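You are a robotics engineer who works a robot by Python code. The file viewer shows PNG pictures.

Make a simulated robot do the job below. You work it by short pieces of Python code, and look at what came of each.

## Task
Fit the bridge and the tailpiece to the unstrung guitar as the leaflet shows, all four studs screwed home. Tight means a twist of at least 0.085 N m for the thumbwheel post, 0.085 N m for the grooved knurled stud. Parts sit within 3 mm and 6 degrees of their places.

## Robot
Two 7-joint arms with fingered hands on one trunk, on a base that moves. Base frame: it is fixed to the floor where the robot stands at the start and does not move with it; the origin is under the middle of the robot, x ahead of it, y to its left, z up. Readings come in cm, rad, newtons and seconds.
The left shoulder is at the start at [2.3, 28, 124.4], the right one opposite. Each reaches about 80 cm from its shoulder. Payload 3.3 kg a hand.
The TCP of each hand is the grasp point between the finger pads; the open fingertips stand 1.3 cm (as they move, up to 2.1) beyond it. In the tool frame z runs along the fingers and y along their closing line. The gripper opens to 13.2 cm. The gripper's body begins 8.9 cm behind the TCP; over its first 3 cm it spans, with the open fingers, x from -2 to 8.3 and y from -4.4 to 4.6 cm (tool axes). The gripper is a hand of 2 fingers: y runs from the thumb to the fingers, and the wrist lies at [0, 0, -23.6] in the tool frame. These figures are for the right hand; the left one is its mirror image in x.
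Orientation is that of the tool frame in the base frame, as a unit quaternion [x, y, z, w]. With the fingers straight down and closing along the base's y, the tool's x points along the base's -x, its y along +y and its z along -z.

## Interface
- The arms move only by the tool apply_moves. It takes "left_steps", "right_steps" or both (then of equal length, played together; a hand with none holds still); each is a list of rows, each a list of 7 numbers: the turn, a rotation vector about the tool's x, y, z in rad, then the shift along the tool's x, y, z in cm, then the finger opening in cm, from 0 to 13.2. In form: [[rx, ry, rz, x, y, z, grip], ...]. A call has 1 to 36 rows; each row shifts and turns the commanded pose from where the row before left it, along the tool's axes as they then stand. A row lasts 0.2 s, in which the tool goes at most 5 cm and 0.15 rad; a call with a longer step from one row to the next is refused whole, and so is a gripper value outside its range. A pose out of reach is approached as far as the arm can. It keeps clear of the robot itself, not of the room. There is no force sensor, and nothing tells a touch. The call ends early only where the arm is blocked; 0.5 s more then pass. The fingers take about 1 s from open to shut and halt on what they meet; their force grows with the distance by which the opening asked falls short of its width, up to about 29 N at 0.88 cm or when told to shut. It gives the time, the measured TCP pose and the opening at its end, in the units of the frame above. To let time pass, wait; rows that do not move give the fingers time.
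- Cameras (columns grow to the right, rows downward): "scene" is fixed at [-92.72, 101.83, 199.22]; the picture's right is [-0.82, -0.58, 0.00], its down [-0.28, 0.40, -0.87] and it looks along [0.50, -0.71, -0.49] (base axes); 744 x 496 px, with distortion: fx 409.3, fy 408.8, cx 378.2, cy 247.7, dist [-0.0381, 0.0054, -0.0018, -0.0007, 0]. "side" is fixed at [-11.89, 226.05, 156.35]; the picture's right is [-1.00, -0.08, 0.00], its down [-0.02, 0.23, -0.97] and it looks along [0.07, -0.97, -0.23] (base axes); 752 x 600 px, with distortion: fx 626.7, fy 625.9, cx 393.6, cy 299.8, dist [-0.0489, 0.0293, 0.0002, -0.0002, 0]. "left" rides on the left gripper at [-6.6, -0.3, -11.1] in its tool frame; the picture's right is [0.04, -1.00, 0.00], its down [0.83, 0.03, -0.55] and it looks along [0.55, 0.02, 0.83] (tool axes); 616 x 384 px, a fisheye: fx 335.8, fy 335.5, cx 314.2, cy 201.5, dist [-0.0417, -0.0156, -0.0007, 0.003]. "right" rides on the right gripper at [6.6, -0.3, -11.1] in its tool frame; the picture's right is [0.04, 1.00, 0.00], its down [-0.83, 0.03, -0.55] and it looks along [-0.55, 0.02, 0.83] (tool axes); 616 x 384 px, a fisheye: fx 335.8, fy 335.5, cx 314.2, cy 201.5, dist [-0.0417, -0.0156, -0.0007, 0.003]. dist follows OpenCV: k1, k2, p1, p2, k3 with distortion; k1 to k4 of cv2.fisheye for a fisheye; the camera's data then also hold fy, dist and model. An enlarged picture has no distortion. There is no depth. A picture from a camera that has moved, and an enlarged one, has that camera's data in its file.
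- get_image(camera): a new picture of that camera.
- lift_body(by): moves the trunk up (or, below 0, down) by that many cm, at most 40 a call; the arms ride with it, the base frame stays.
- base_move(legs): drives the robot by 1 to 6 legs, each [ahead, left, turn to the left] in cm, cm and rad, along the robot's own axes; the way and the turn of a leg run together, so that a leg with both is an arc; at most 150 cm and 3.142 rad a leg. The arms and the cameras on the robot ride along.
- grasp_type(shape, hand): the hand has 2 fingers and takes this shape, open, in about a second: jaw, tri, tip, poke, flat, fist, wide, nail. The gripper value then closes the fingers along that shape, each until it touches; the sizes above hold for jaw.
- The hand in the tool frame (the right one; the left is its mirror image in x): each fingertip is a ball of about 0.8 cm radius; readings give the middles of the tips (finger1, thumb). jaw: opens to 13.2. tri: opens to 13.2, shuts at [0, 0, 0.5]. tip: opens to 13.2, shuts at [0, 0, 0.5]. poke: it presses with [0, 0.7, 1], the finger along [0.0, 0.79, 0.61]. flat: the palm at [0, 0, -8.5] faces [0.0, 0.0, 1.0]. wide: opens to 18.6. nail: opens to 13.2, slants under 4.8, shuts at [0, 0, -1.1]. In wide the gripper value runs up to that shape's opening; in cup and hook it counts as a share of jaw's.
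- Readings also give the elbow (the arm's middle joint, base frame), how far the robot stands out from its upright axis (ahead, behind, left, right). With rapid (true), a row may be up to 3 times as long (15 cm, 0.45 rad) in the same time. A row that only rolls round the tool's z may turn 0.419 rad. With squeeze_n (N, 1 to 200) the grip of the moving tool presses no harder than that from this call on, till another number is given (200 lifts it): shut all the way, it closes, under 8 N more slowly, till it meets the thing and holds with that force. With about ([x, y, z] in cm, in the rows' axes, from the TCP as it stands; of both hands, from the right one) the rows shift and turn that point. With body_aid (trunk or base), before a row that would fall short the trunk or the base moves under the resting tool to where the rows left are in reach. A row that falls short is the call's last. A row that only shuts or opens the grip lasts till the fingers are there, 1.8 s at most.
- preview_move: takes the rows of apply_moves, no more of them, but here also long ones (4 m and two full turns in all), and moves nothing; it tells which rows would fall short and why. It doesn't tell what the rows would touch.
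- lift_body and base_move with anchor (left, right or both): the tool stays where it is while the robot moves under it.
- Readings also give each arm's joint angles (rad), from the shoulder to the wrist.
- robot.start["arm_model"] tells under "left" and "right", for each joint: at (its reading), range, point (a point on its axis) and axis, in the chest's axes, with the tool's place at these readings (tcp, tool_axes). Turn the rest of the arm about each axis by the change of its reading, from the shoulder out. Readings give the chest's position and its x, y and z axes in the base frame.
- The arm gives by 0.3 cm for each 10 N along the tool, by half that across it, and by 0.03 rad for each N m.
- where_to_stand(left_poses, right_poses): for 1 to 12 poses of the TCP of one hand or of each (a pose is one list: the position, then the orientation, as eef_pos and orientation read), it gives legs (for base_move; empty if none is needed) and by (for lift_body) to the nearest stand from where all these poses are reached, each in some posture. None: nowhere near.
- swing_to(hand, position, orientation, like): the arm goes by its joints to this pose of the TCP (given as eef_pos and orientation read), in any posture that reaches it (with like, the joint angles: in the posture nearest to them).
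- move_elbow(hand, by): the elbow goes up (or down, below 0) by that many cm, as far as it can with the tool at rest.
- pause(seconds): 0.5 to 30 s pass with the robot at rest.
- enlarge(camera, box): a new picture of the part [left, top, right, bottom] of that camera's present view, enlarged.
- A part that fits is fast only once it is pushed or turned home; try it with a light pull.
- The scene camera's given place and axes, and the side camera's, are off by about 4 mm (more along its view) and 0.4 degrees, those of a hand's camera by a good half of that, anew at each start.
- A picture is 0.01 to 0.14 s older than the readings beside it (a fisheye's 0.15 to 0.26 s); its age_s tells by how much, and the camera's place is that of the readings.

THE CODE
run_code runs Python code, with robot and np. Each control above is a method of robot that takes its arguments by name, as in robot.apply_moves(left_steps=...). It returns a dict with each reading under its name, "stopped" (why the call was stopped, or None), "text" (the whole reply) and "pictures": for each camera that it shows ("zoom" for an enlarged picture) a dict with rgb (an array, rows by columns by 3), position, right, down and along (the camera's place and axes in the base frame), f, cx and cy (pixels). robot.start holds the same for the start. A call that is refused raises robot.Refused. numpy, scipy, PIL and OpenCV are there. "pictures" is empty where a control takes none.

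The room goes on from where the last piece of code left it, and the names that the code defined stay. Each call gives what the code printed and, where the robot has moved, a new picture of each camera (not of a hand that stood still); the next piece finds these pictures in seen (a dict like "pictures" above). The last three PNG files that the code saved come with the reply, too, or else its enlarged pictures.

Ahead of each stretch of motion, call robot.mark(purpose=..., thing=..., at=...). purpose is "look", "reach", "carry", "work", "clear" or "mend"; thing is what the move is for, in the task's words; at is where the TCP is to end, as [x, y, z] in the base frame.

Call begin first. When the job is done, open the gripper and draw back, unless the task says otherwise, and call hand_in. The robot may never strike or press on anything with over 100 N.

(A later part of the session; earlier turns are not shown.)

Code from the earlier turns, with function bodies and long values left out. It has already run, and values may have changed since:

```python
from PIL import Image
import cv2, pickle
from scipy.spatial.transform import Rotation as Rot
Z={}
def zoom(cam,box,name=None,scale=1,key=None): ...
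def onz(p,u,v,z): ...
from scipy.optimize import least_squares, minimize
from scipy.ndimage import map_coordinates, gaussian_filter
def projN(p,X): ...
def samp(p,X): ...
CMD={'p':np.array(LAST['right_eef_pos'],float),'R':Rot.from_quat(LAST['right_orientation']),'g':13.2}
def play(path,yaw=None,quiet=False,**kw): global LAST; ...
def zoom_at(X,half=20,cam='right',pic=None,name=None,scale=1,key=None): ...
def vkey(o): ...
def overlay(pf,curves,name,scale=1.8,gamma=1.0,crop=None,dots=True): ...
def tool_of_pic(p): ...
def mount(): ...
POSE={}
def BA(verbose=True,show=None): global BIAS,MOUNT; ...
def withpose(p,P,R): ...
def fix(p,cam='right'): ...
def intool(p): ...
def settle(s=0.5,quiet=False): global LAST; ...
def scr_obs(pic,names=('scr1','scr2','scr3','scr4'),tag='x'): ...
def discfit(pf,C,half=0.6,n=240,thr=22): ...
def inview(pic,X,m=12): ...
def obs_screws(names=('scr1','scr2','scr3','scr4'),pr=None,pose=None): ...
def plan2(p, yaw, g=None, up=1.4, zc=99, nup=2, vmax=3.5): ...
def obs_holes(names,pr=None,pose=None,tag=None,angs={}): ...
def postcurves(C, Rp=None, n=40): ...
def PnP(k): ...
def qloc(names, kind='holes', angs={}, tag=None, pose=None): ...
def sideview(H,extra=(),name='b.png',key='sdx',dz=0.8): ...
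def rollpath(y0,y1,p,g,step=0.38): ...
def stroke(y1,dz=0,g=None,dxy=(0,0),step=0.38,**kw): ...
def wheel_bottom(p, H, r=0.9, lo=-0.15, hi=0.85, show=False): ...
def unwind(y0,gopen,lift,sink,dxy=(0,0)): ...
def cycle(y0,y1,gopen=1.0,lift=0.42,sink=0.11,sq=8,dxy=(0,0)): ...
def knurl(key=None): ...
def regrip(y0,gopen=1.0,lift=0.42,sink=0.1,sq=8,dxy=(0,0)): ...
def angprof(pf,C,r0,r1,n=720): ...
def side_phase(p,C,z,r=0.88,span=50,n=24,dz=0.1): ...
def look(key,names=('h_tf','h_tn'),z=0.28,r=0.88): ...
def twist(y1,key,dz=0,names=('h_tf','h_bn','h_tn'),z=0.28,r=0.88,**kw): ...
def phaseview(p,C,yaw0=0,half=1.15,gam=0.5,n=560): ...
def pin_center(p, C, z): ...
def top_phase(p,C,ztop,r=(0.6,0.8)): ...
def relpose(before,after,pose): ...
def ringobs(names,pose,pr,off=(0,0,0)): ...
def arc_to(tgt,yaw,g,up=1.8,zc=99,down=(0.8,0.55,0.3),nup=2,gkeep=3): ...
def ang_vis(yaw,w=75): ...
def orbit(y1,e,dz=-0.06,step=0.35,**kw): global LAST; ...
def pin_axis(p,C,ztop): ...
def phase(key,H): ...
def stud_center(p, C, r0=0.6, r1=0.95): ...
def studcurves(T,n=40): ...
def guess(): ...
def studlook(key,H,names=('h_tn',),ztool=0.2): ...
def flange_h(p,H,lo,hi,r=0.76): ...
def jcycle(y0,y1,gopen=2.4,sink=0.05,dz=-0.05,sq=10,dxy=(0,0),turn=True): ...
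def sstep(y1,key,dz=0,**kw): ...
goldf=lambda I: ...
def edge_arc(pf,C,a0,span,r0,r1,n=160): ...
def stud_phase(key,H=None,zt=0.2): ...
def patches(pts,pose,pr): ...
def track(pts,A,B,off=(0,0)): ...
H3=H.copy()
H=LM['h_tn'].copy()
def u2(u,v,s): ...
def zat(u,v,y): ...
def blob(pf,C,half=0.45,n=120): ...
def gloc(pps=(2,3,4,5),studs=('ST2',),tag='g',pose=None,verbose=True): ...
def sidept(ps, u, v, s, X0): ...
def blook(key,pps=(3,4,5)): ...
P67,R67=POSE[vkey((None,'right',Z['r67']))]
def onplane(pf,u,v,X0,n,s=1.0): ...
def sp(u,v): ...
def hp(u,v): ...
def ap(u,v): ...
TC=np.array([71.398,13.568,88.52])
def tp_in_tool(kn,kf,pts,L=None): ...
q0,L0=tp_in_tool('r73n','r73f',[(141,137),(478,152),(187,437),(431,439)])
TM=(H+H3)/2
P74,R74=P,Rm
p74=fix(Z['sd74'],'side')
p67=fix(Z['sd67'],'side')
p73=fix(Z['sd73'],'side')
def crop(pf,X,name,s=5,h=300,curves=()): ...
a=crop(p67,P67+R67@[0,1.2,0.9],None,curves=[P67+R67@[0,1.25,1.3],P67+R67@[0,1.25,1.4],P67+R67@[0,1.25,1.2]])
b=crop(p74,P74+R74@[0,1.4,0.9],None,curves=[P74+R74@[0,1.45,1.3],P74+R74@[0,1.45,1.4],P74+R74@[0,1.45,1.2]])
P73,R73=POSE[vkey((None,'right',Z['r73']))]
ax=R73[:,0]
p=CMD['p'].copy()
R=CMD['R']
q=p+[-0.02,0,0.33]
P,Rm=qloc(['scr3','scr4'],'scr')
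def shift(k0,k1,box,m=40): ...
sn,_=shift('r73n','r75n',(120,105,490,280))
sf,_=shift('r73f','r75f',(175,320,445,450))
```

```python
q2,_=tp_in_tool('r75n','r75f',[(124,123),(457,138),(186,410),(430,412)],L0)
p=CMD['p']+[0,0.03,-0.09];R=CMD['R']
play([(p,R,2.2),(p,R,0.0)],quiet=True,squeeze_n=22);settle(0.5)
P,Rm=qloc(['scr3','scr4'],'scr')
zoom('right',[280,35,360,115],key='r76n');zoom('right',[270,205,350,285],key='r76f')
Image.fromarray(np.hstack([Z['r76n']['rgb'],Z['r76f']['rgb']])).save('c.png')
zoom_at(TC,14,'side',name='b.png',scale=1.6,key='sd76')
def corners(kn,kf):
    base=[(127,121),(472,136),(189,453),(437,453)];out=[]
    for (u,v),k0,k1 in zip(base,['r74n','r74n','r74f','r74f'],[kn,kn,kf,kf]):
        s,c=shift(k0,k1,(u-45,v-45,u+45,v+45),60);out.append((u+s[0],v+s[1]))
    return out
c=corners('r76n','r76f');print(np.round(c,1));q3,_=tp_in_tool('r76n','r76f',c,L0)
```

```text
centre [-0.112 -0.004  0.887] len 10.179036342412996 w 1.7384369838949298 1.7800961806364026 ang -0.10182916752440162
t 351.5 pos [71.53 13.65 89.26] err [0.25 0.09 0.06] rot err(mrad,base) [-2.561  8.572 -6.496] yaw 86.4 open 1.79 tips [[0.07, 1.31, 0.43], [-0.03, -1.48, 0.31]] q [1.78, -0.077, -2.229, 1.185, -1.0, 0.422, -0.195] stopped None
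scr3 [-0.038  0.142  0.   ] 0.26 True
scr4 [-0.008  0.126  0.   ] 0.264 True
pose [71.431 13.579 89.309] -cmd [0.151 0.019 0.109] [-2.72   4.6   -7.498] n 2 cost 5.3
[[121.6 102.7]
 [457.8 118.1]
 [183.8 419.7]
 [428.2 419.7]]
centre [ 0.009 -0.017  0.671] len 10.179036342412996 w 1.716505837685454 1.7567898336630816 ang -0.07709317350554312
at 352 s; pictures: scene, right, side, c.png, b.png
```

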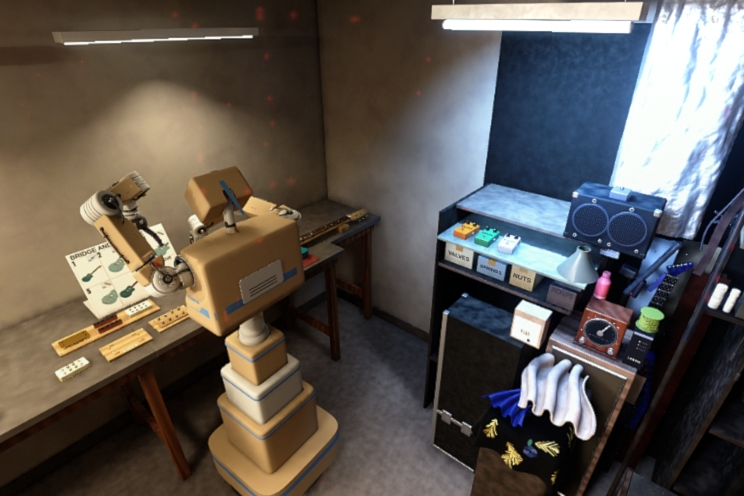

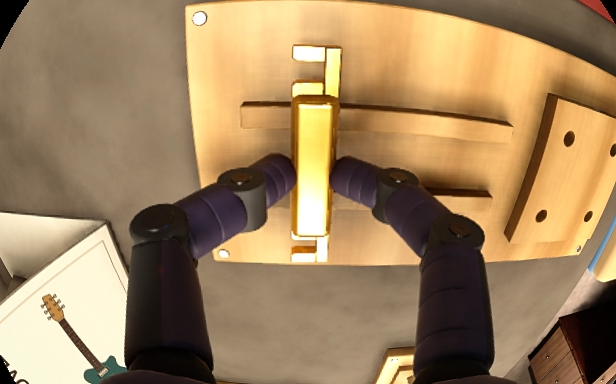

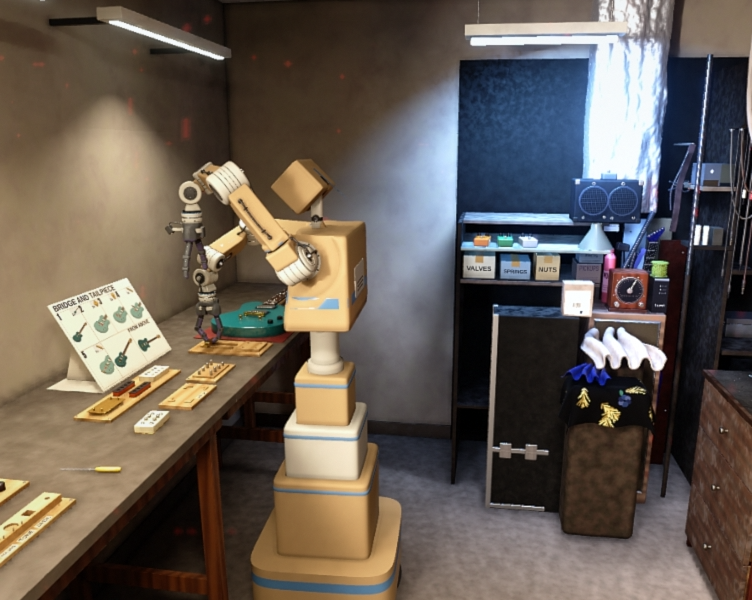

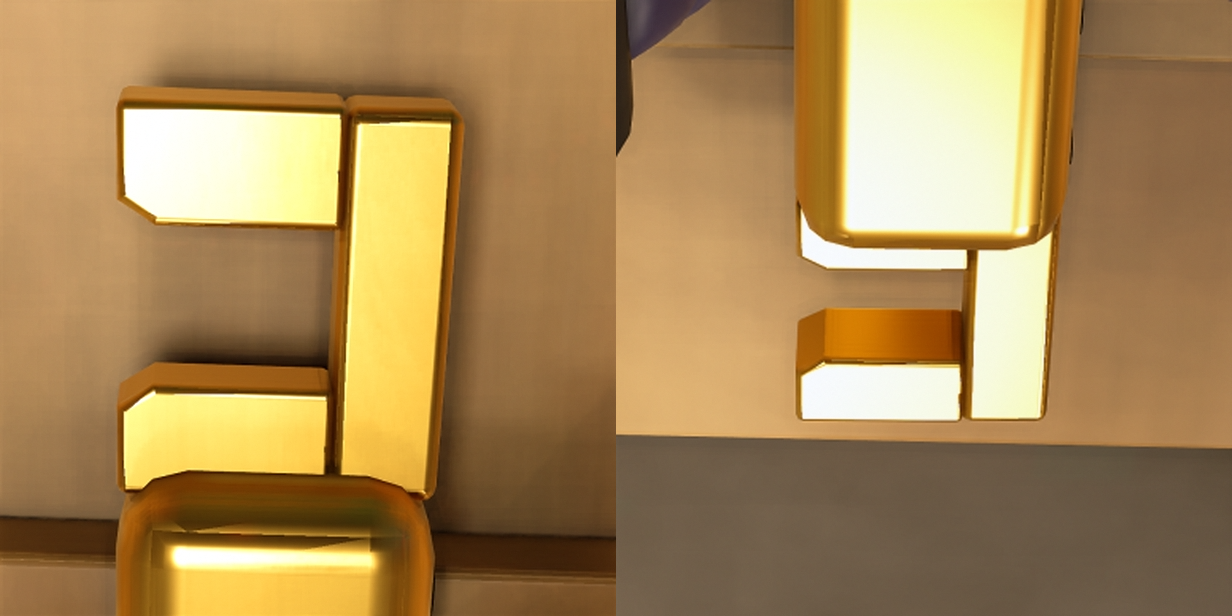

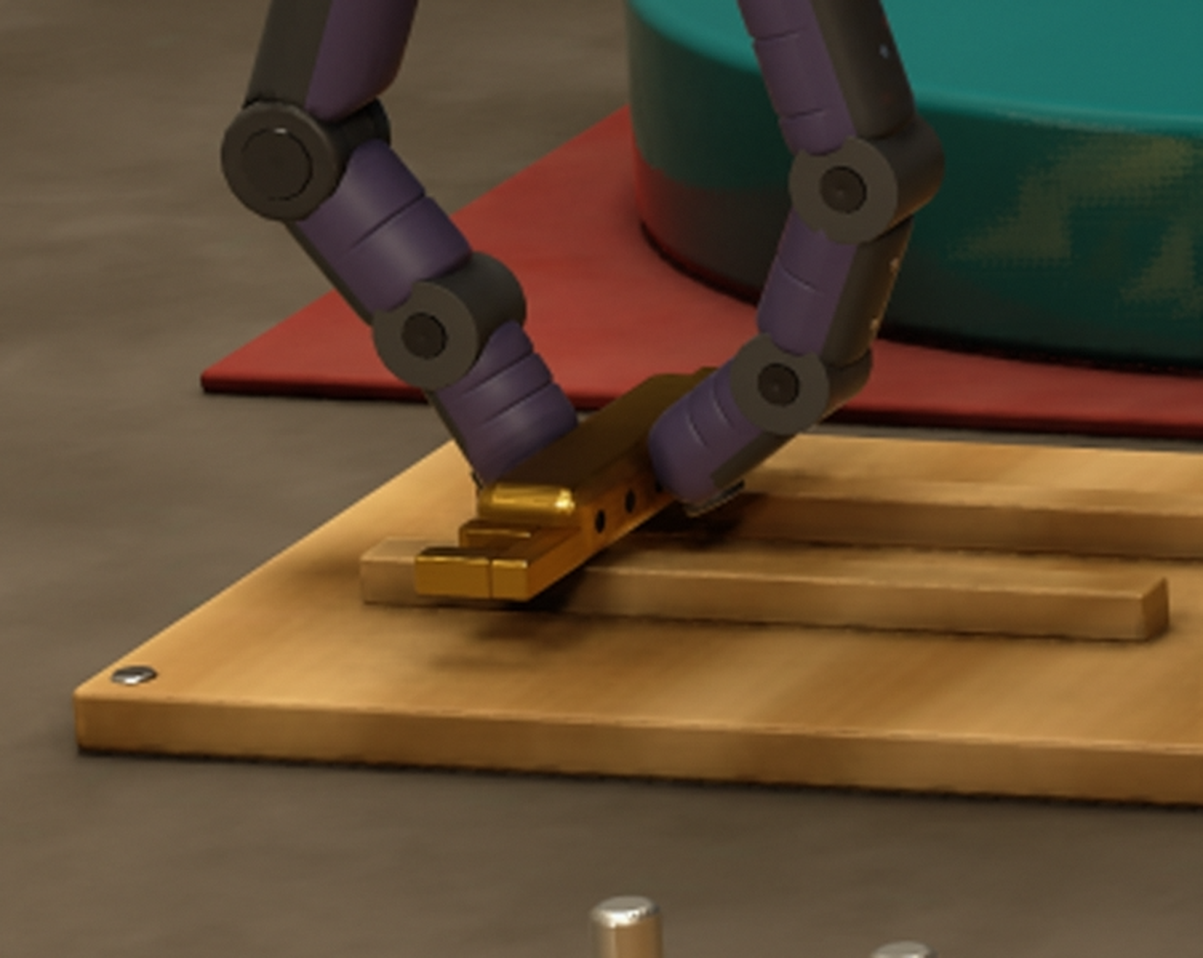

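```python
UY=np.array([np.sin(np.radians(4.137)),np.cos(np.radians(4.137)),0]);UX=np.array([UY[1],-UY[0],0])
C0=np.array([TM[0]+0.11,TM[1]-0.10,92.30])
robot.mark(purpose='carry',thing='tailpiece',at=[float(TM[0]),float(TM[1]),92.4])
path,y=plan2(C0+2.9*UY+[0,0,1.4],-3.6,g=0.0,up=2.0,zc=97.5,nup=2)
Rg=path[-1][1]
path+=[(C0+d*UY+[0,0,h],Rg,0.0) for d,h in [(2.8,0.7),(2.55,0.2),(2.15,0.0),(1.8,0.0)]]
print(np.round([q[0] for q in path],1))
play(path,y,quiet=True);settle(0.5)
zoom('right',[150,0,480,330],key='r77',name='a.png',scale=1.6)
zoom_at(TM+[0,1,0.8],20,'side',name='b.png',scale=1.6,key='sd77');
```

```text
[[71.3 13.6 90.2]
 [71.3 13.6 91.2]
 [71.2 13.4 92.2]
 [71.  12.7 93.2]
 [70.6 11.4 94.2]
 [69.9  9.5 95.1]
 [69.1  7.1 95.7]
 [68.2  4.4 96.1]
 [67.2  1.5 96.3]
 [66.3 -1.2 96.2]
 [65.5 -3.6 95.9]
 [64.8 -5.5 95.5]
 [64.4 -6.8 94.9]
 [64.2 -7.5 94.3]
 [64.1 -7.7 93.7]
 [64.1 -7.8 93. ]
 [64.1 -8.  92.5]
 [64.  -8.4 92.3]
 [64.  -8.8 92.3]]
t 356.8 pos [63.98 -8.62 92.17] err [-0.041  0.144 -0.13 ] rot err(mrad,base) [ 0.126  3.999 -9.209] yaw -3.6 open 1.79 tips [[0.07, 1.31, 0.43], [-0.03, -1.48, 0.31]] q [1.864, 0.757, -2.065, 1.852, -1.23, 0.112, 1.119] stopped None
at 357 s; pictures: scene, right, side, a.png, b.png
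```

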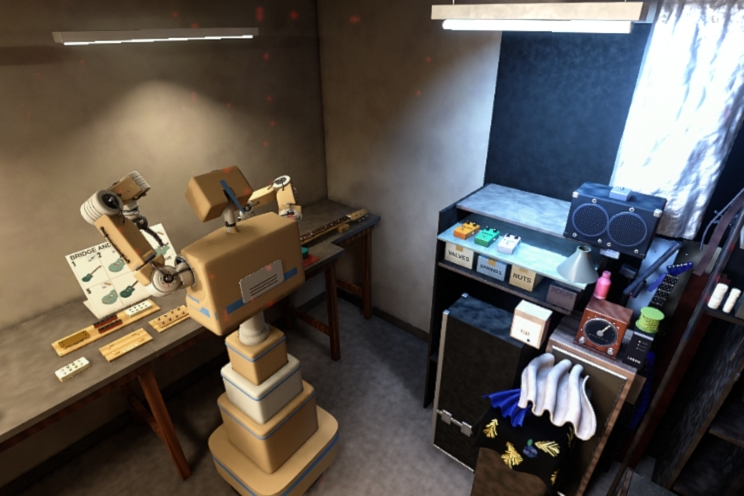

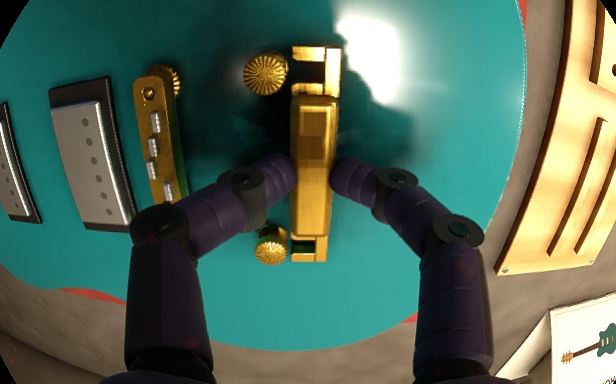

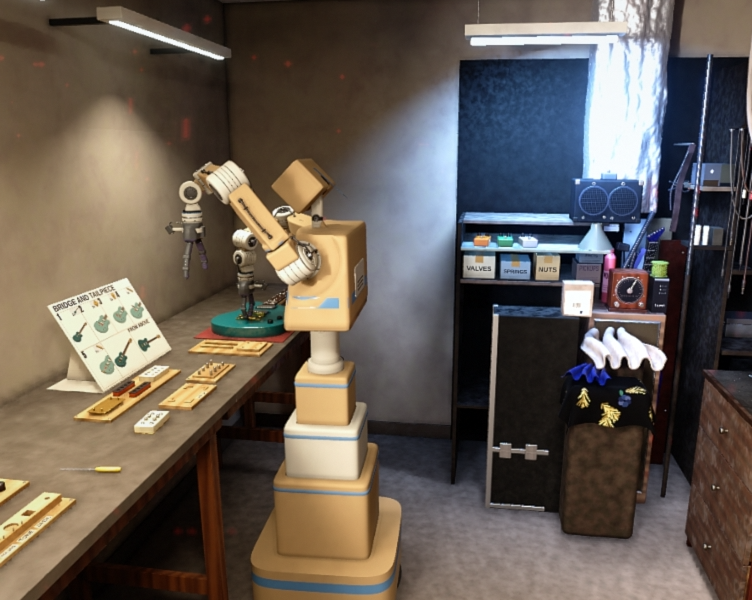

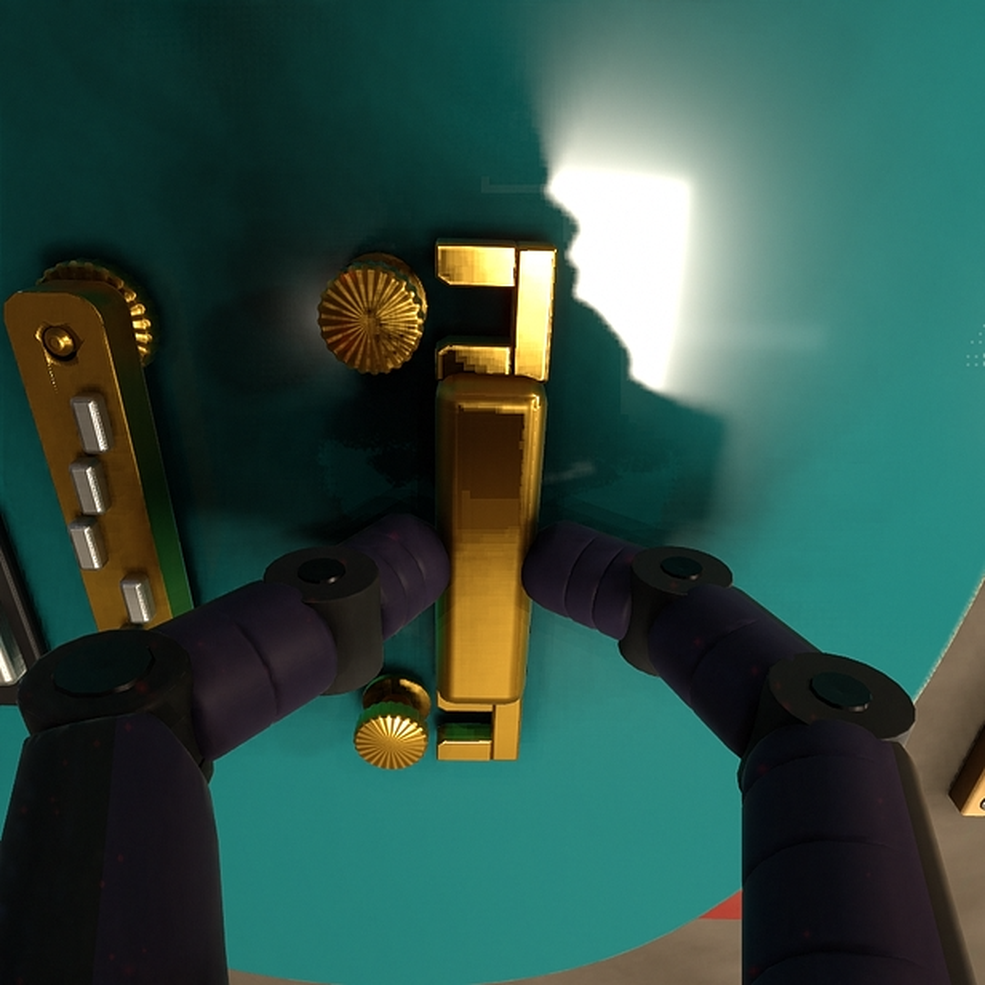

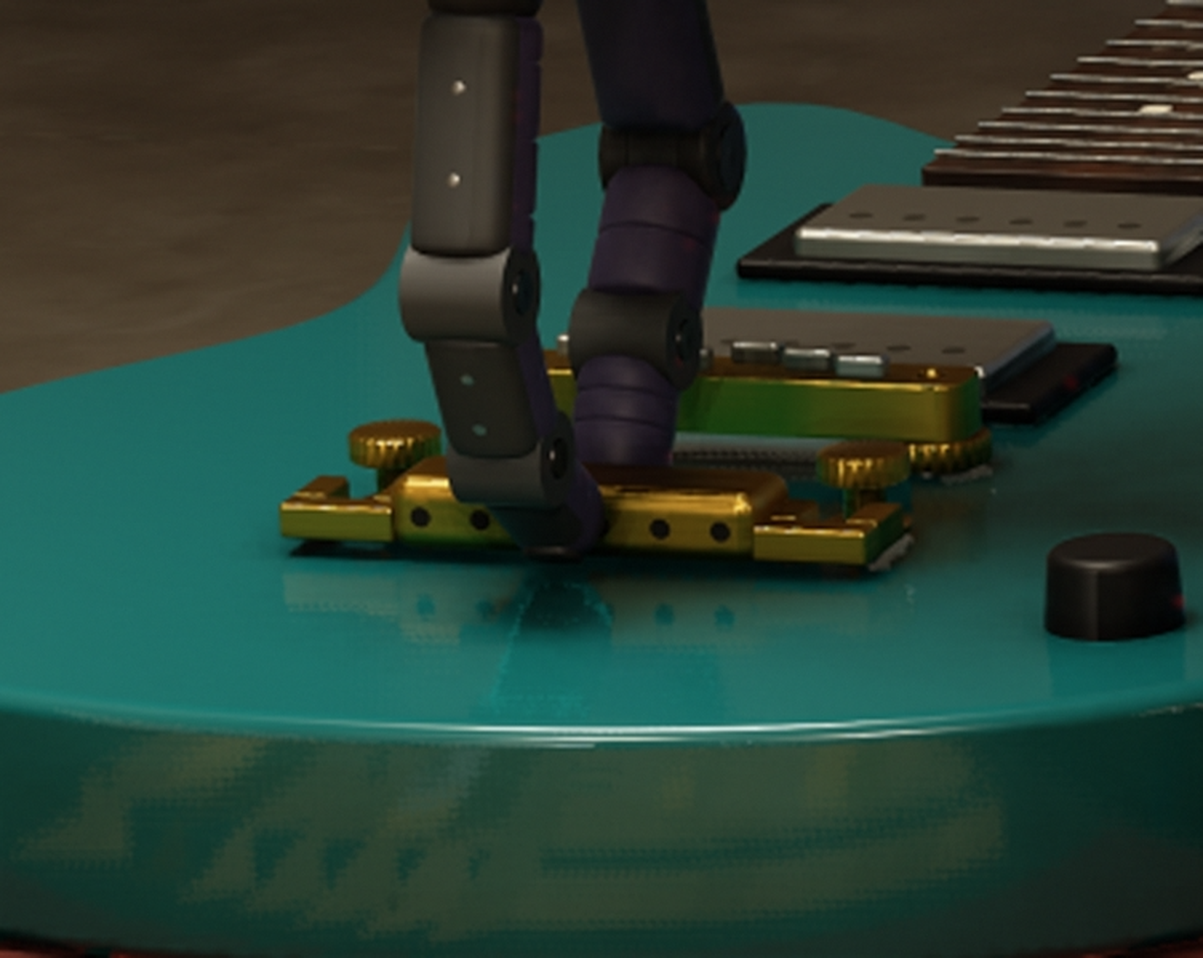

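```python
def tlook(key,pps=(3,4,5),studs=('ST1','ST2'),show=True,dzs=(0.0,0.0)):
    P,R=gloc(pps=pps,studs=studs,verbose=False)
    zoom('right',[280,35,360,115],key=f'r{key}n');zoom('right',[270,205,350,285],key=f'r{key}f')
    q=P+q3@R.T;C=q.mean(0);ua=(q[2]+q[3]-q[0]-q[1]);ua/=np.linalg.norm(ua)
    print('centre rel studs: along',round((C-TM)@UX,3),'behind',round((C-TM)@UY,3),'yaw',round(np.degrees(np.arctan2(ua[1],ua[0]))+4.137,2),'hook top z',np.round(q[:,2]-H[2],3))
    ims=[];out=[]
    for tag,sg,Hh in (('f',1,H3),('n',-1,H)):
        X=C+sg*4.1*UX+0.89*UY+(ua-UX)*sg*4.1;X[2]=H[2]
        zoom_at(X+[0,-0.8,0.7],8,'side',key=f'sd{key}{tag}');pf=fix(Z[f'sd{key}{tag}'],'side')
        zz=np.arange(0.0,1.2,0.005);I=np.mean([samp(pf,X+a*UX+zz[:,None]*[0,0,1]) for a in np.linspace(-0.6,0.6,13)],0)
        Rr=I[:,0];G=gaussian_filter(Rr,4,order=1,mode='nearest');lo=zz[(G*(zz<0.6)).argmax()];hi=zz[(gaussian_filter(I.sum(1),3)*(zz>0.6)).argmax()]
        print(tag,'hook bottom',round(lo,3),'top highlight',round(hi,3));out.append(lo)
        u,v=(projN(pf,X+[0,-0.8,0.7])*4.5).astype(int)
        ims.append(overlay(pf,[X+np.linspace(-1,1,11)[:,None]*UX+[0,0,z] for z in (0.21,0.98)],None,4.5,0.7,crop=(u-330,v-260,u+330,v+260)))
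    if show:
        Image.fromarray(np.hstack(ims)).save('b.png')
        Image.fromarray(np.hstack([(255*(Z[f'r{key}{t}']['rgb']/255.)**0.7).astype(np.uint8) for t in 'nf'])).save('a.png')
    return P,R,C,out
P,R,C,lo=tlook('77')
```

```text
pose [63.931 -8.619 92.308] -cmd [-0.09   0.145  0.008] [  3.492   2.332 -10.375] cost 6.5
centre rel studs: along 0.006 behind 1.832 yaw 0.02 hook top z [0.79  0.795 0.764 0.77 ]
f hook bottom 0.3 top highlight 0.815
n hook bottom 0.255 top highlight 0.755
at 357 s; pictures: b.png, a.png
```

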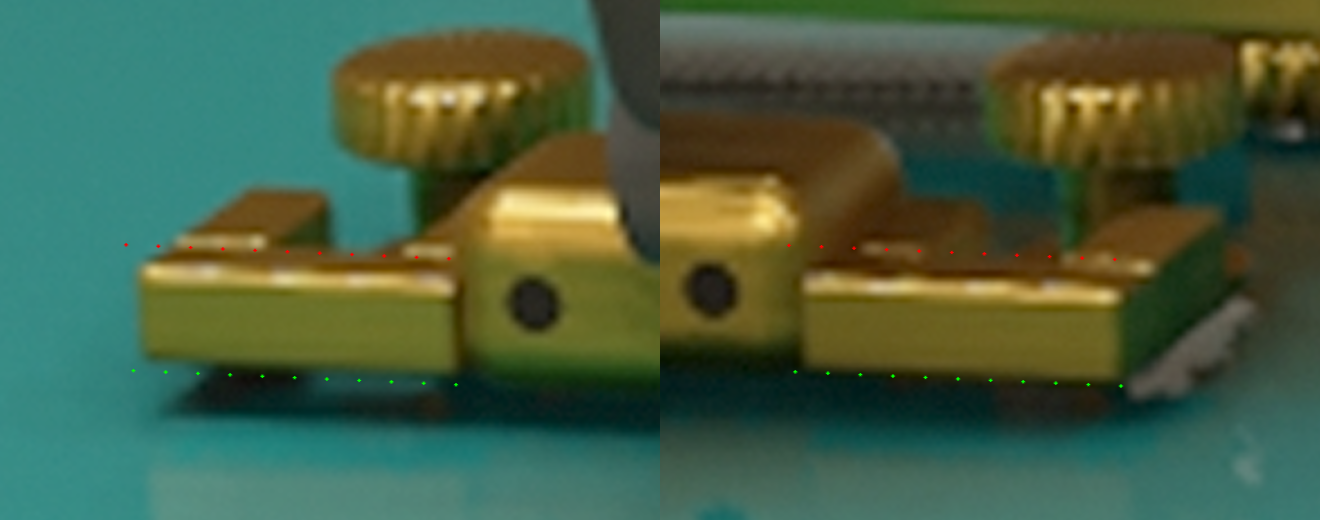

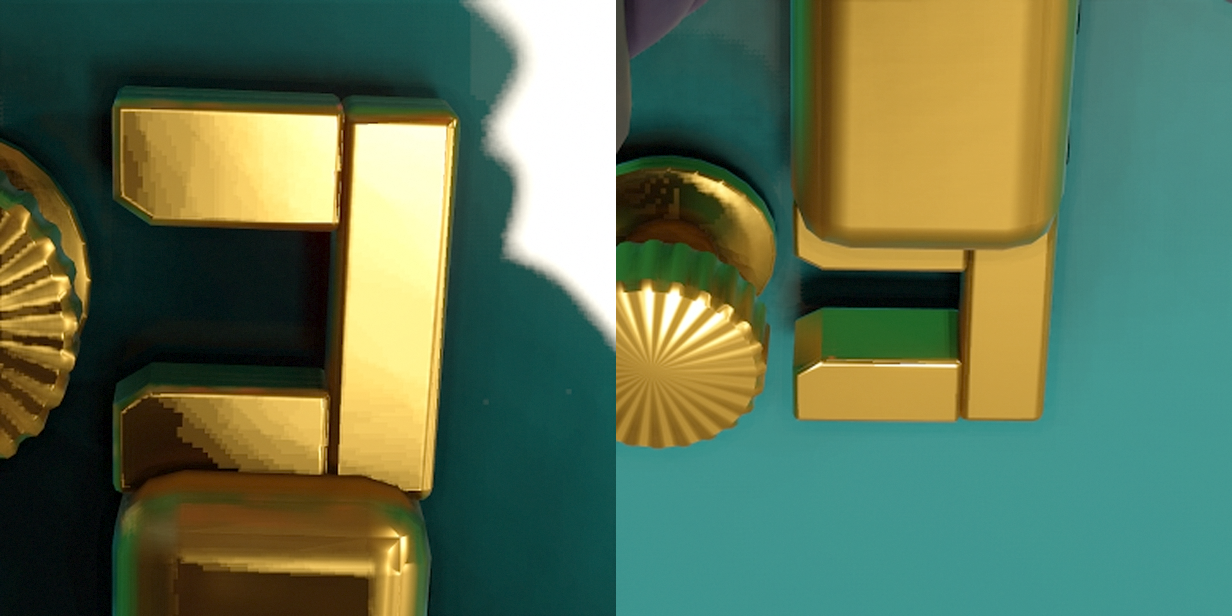

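```python
robot.mark(purpose='work',thing='tailpiece',at=[float(TM[0]),float(TM[1]),92.4])
p=CMD['p']+[0,0,0.06];R=Rot.from_rotvec(0.004*UY)*CMD['R']
play([(p-d*UY,R,0.0) for d in (0.2,0.42,0.65)],quiet=True);settle(0.5)
P,R,C,lo=tlook('78')
```

```text
t 358.3 pos [63.98 -9.21 92.53] err [0.006 0.202 0.17 ] rot err(mrad,base) [ 3.889  1.885 -5.217] yaw -3.6 open 1.79 tips [[0.07, 1.31, 0.43], [-0.03, -1.48, 0.31]] q [1.868, 0.777, -2.068, 1.845, -1.234, 0.117, 1.091] stopped None
pose [63.864 -9.221 92.438] -cmd [-0.11   0.191  0.078] [ 4.822  1.088 -6.298] cost 5.9
centre rel studs: along -0.019 behind 1.227 yaw 0.25 hook top z [0.933 0.941 0.878 0.887]
f hook bottom 0.345 top highlight 0.87
n hook bottom 0.415 top highlight 0.93
at 358 s; pictures: scene, right, side, b.png, a.png
```

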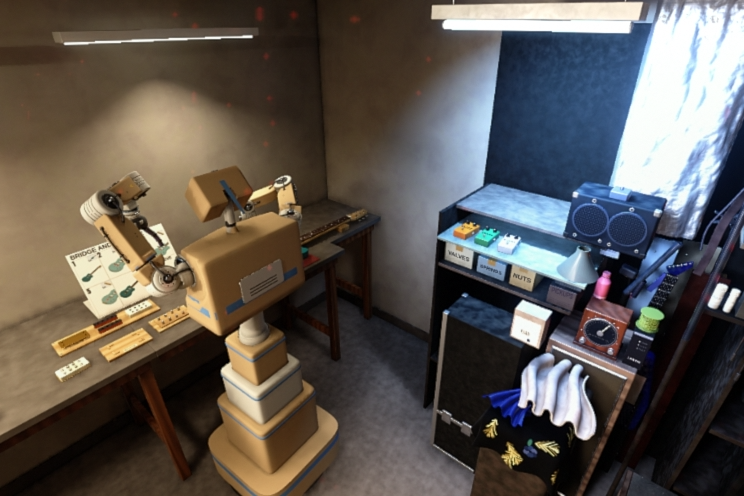

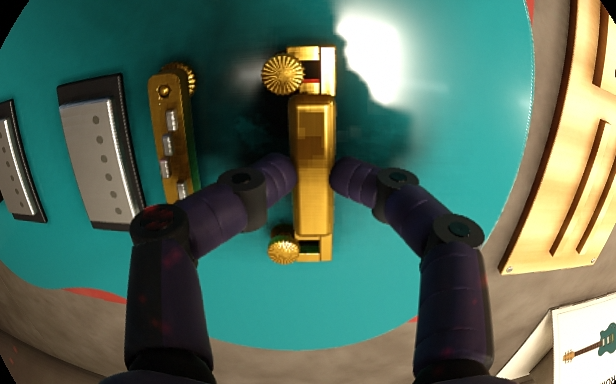

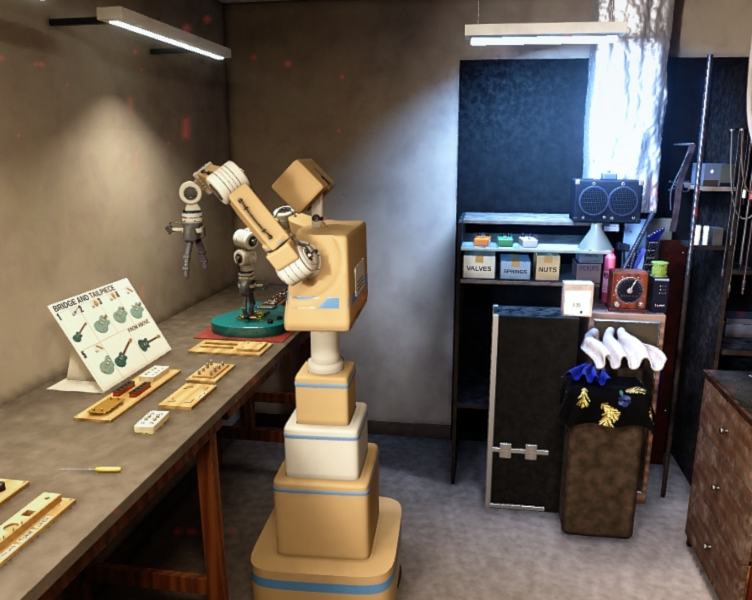

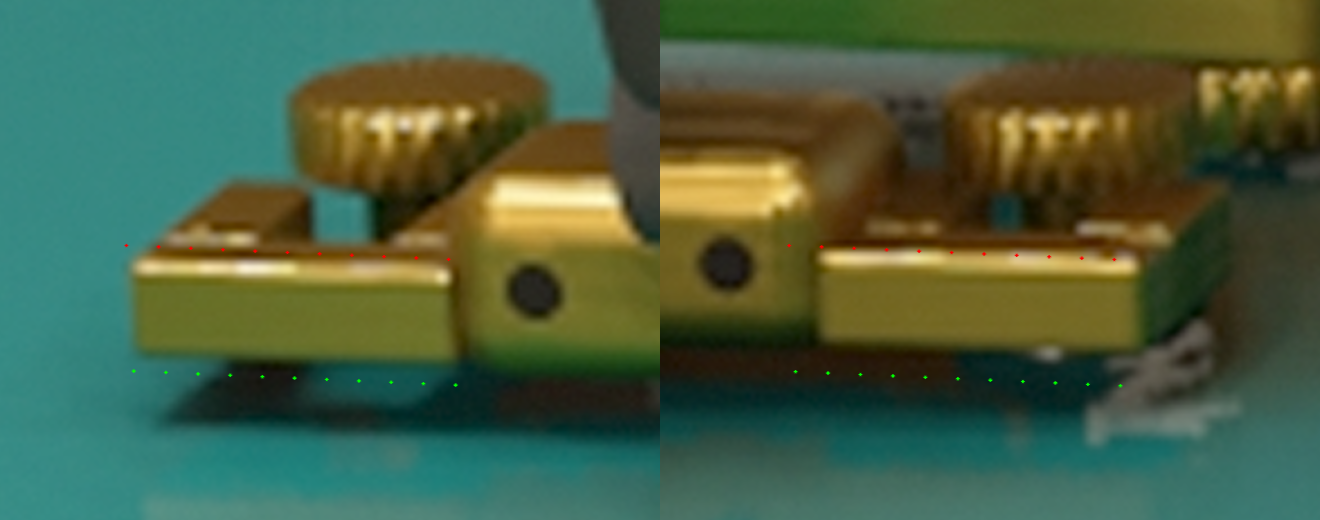

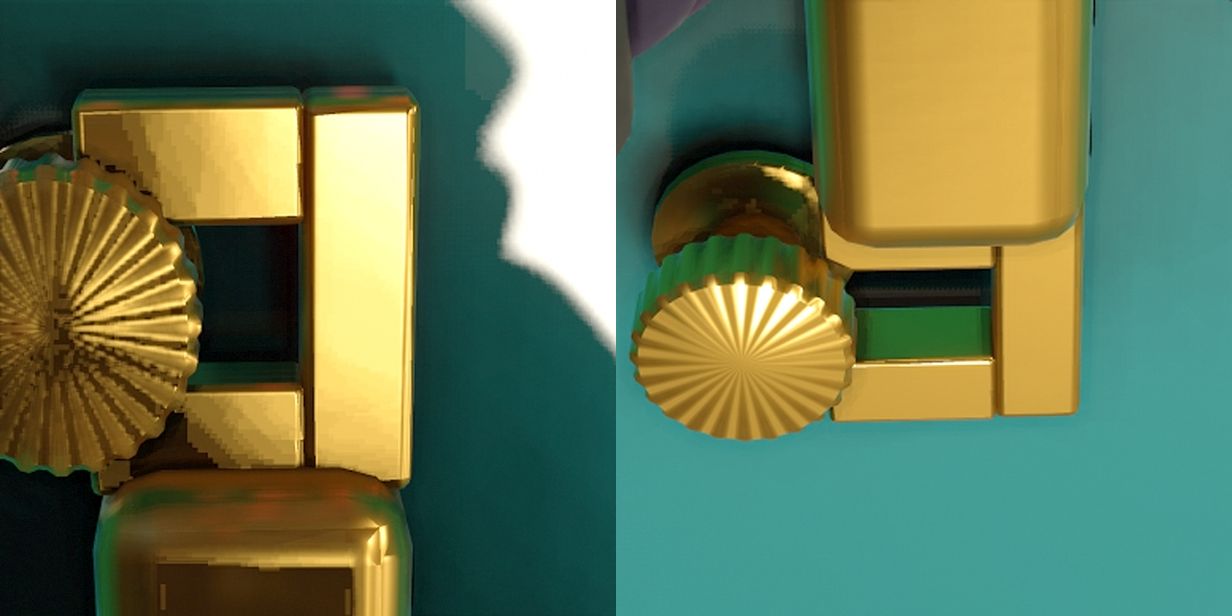

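```python
p=CMD['p']+[0,0,-0.10];R=CMD['R']
play([(p,R,0.0)],quiet=True);settle(0.5)
P,R,C,lo=tlook('79')
for k in ['77','78','79']:
    c=corners(f'r{k}n',f'r{k}f');print(k,np.round(c,1).tolist())
```

```text
t 359.2 pos [63.92 -9.24 92.48] err [-0.054  0.172  0.22 ] rot err(mrad,base) [ 1.889  1.948 -5.213] yaw -3.6 open 1.79 tips [[0.07, 1.31, 0.43], [-0.03, -1.48, 0.31]] q [1.866, 0.773, -2.068, 1.845, -1.232, 0.117, 1.091] stopped None
pose [63.874 -9.192 92.386] -cmd [-0.1    0.22   0.126] [ 4.469  1.138 -6.517] cost 5.2
centre rel studs: along -0.012 behind 1.256 yaw 0.24 hook top z [0.882 0.89  0.827 0.835]
f hook bottom 0.345 top highlight 0.865
n hook bottom 0.335 top highlight 0.835
77 [[110.3, 93.2], [460.7, 120.4], [249.0, 411.5], [423.7, 419.7]]
78 [[143.0, 102.1], [420.4, 107.4], [234.8, 408.8], [459.0, 414.6]]
79 [[75.3, 91.5], [423.4, 107.2], [230.2, 413.9], [454.6, 420.2]]
at 359 s; pictures: scene, side, b.png, a.png
```

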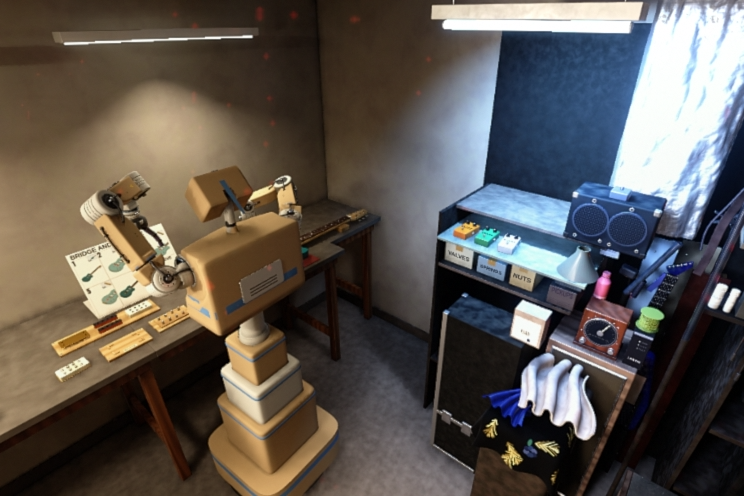

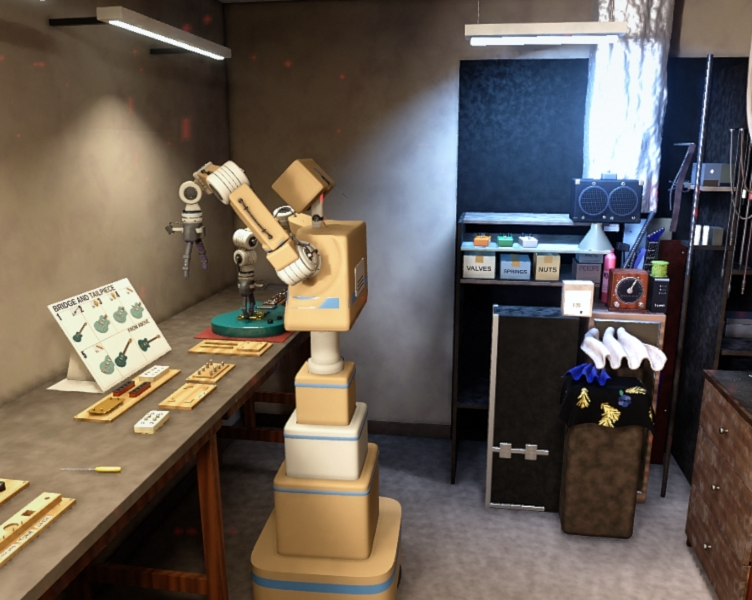

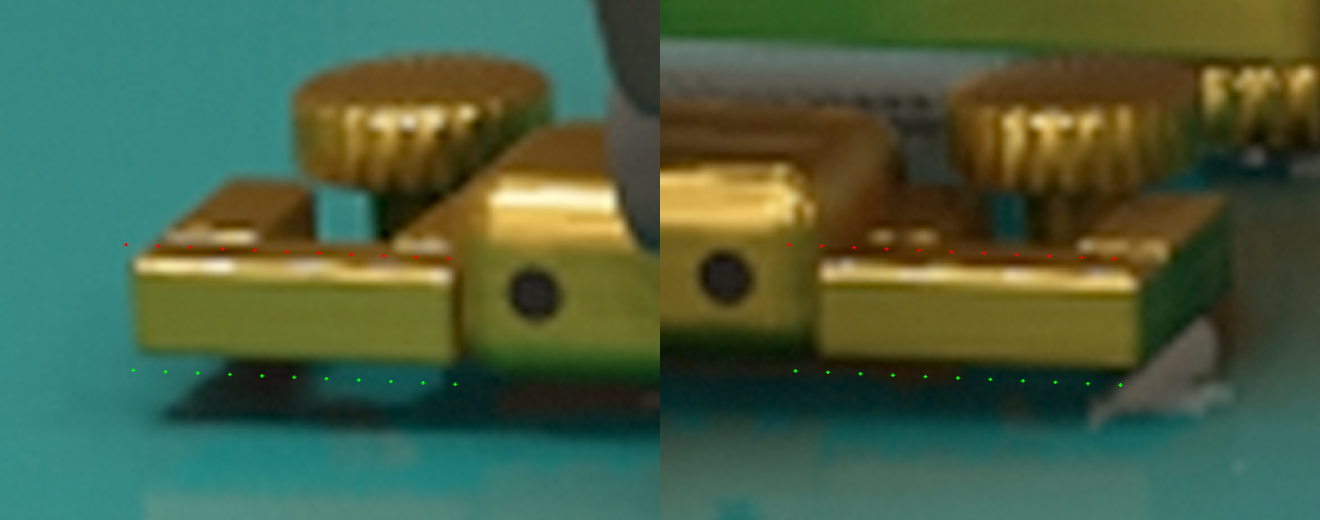

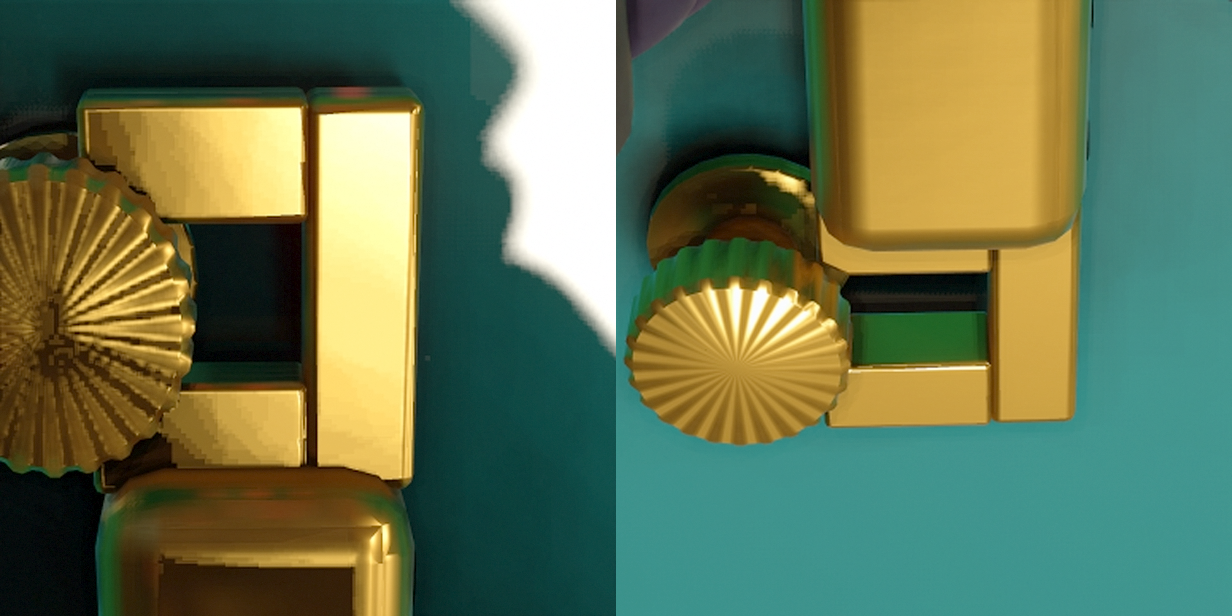

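```python
p=CMD['p']+[0,0,-0.10];R=Rot.from_rotvec(0.004*UY)*CMD['R']
play([(p,R,0.0)],quiet=True);settle(0.5)
P,R,C,lo=tlook('80')
```

```text
t 360.2 pos [63.93 -9.23 92.46] err [-0.044  0.182  0.3  ] rot err(mrad,base) [ 1.724  1.958 -3.216] yaw -3.6 open 1.79 tips [[0.07, 1.31, 0.43], [-0.03, -1.48, 0.31]] q [1.866, 0.771, -2.068, 1.84, -1.232, 0.12, 1.086] stopped None
pose [63.882 -9.182 92.37 ] -cmd [-0.092  0.231  0.21 ] [ 5.657 -0.512 -2.703] cost 5.8
centre rel studs: along -0.005 behind 1.268 yaw 0.46 hook top z [0.877 0.887 0.797 0.808]
f hook bottom 0.34 top highlight 0.855
n hook bottom 0.32 top highlight 0.82
at 360 s; pictures: scene, side, b.png, a.png
```

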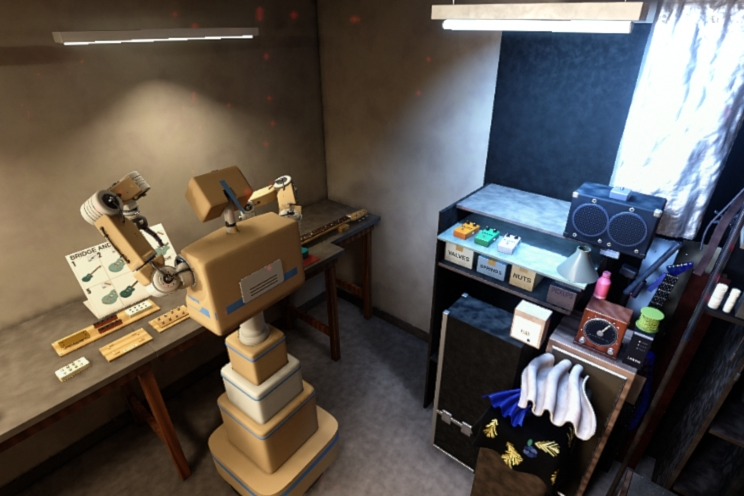

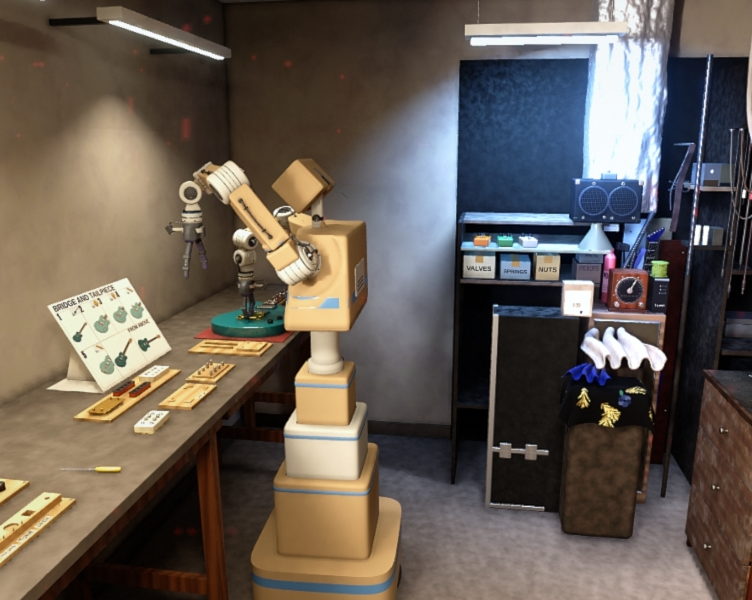

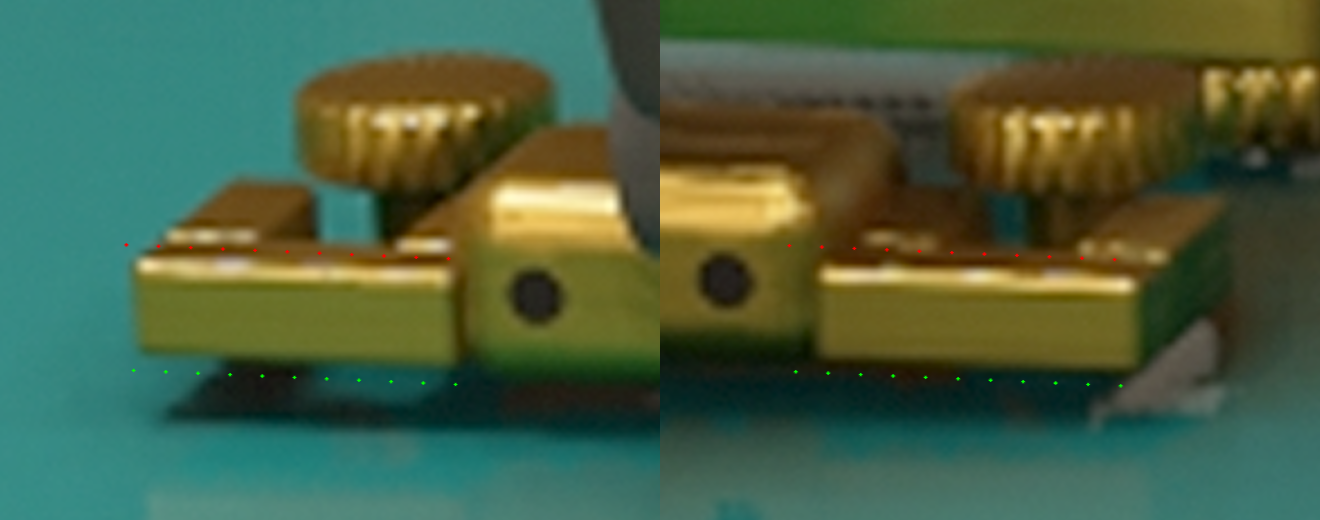

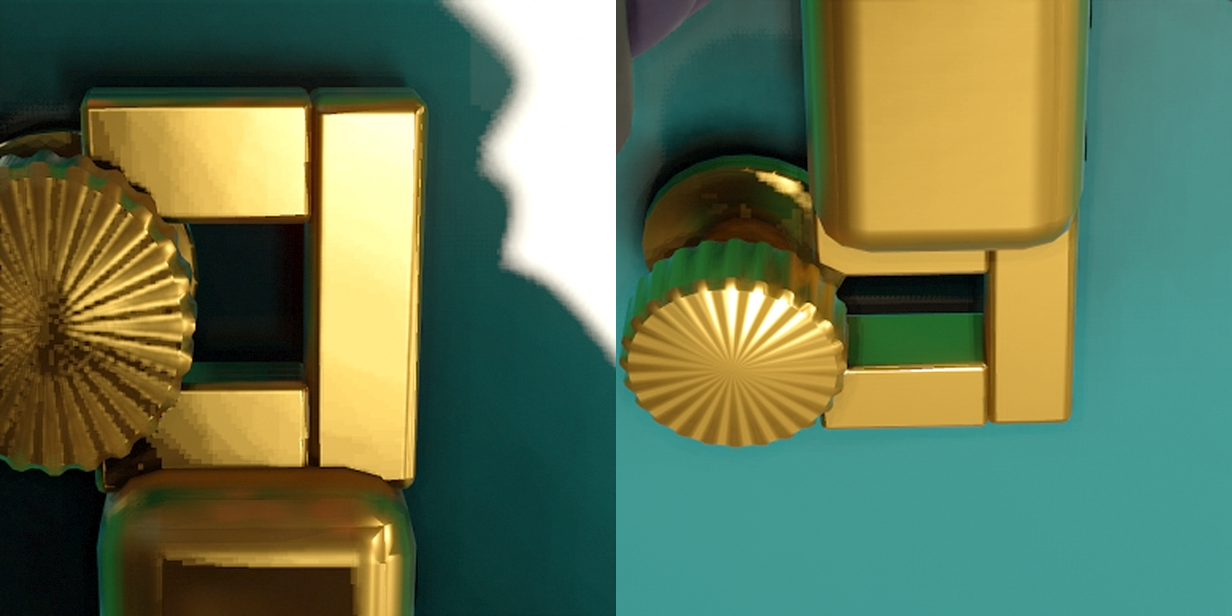

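```python
p=CMD['p'].copy();R=Rot.from_rotvec([0,0,np.radians(1.0)])*CMD['R']
play([(p+[0,0.02,-0.05],R,0.0),(p+[0,0.02,-0.11],R,0.0)],CMD['yaw']+1.0,quiet=True);settle(0.5)
P,R,C,lo=tlook('81')
```

```text
t 361.2 pos [64.09 -9.14 92.43] err [0.116 0.252 0.38 ] rot err(mrad,base) [  1.745   1.963 -10.613] yaw -2.6 open 1.79 tips [[0.07, 1.31, 0.43], [-0.03, -1.48, 0.31]] q [1.866, 0.771, -2.07, 1.834, -1.232, 0.12, 1.072] stopped None
pose [64.028 -9.263 92.313] -cmd [0.054 0.129 0.263] [  4.733   0.624 -11.836] cost 7.3
centre rel studs: along 0.145 behind 1.196 yaw 0.94 hook top z [0.826 0.834 0.735 0.744]
f hook bottom 0.275 top highlight 0.78
n hook bottom 0.3 top highlight 0.795
at 361 s; pictures: scene, side, b.png, a.png
```

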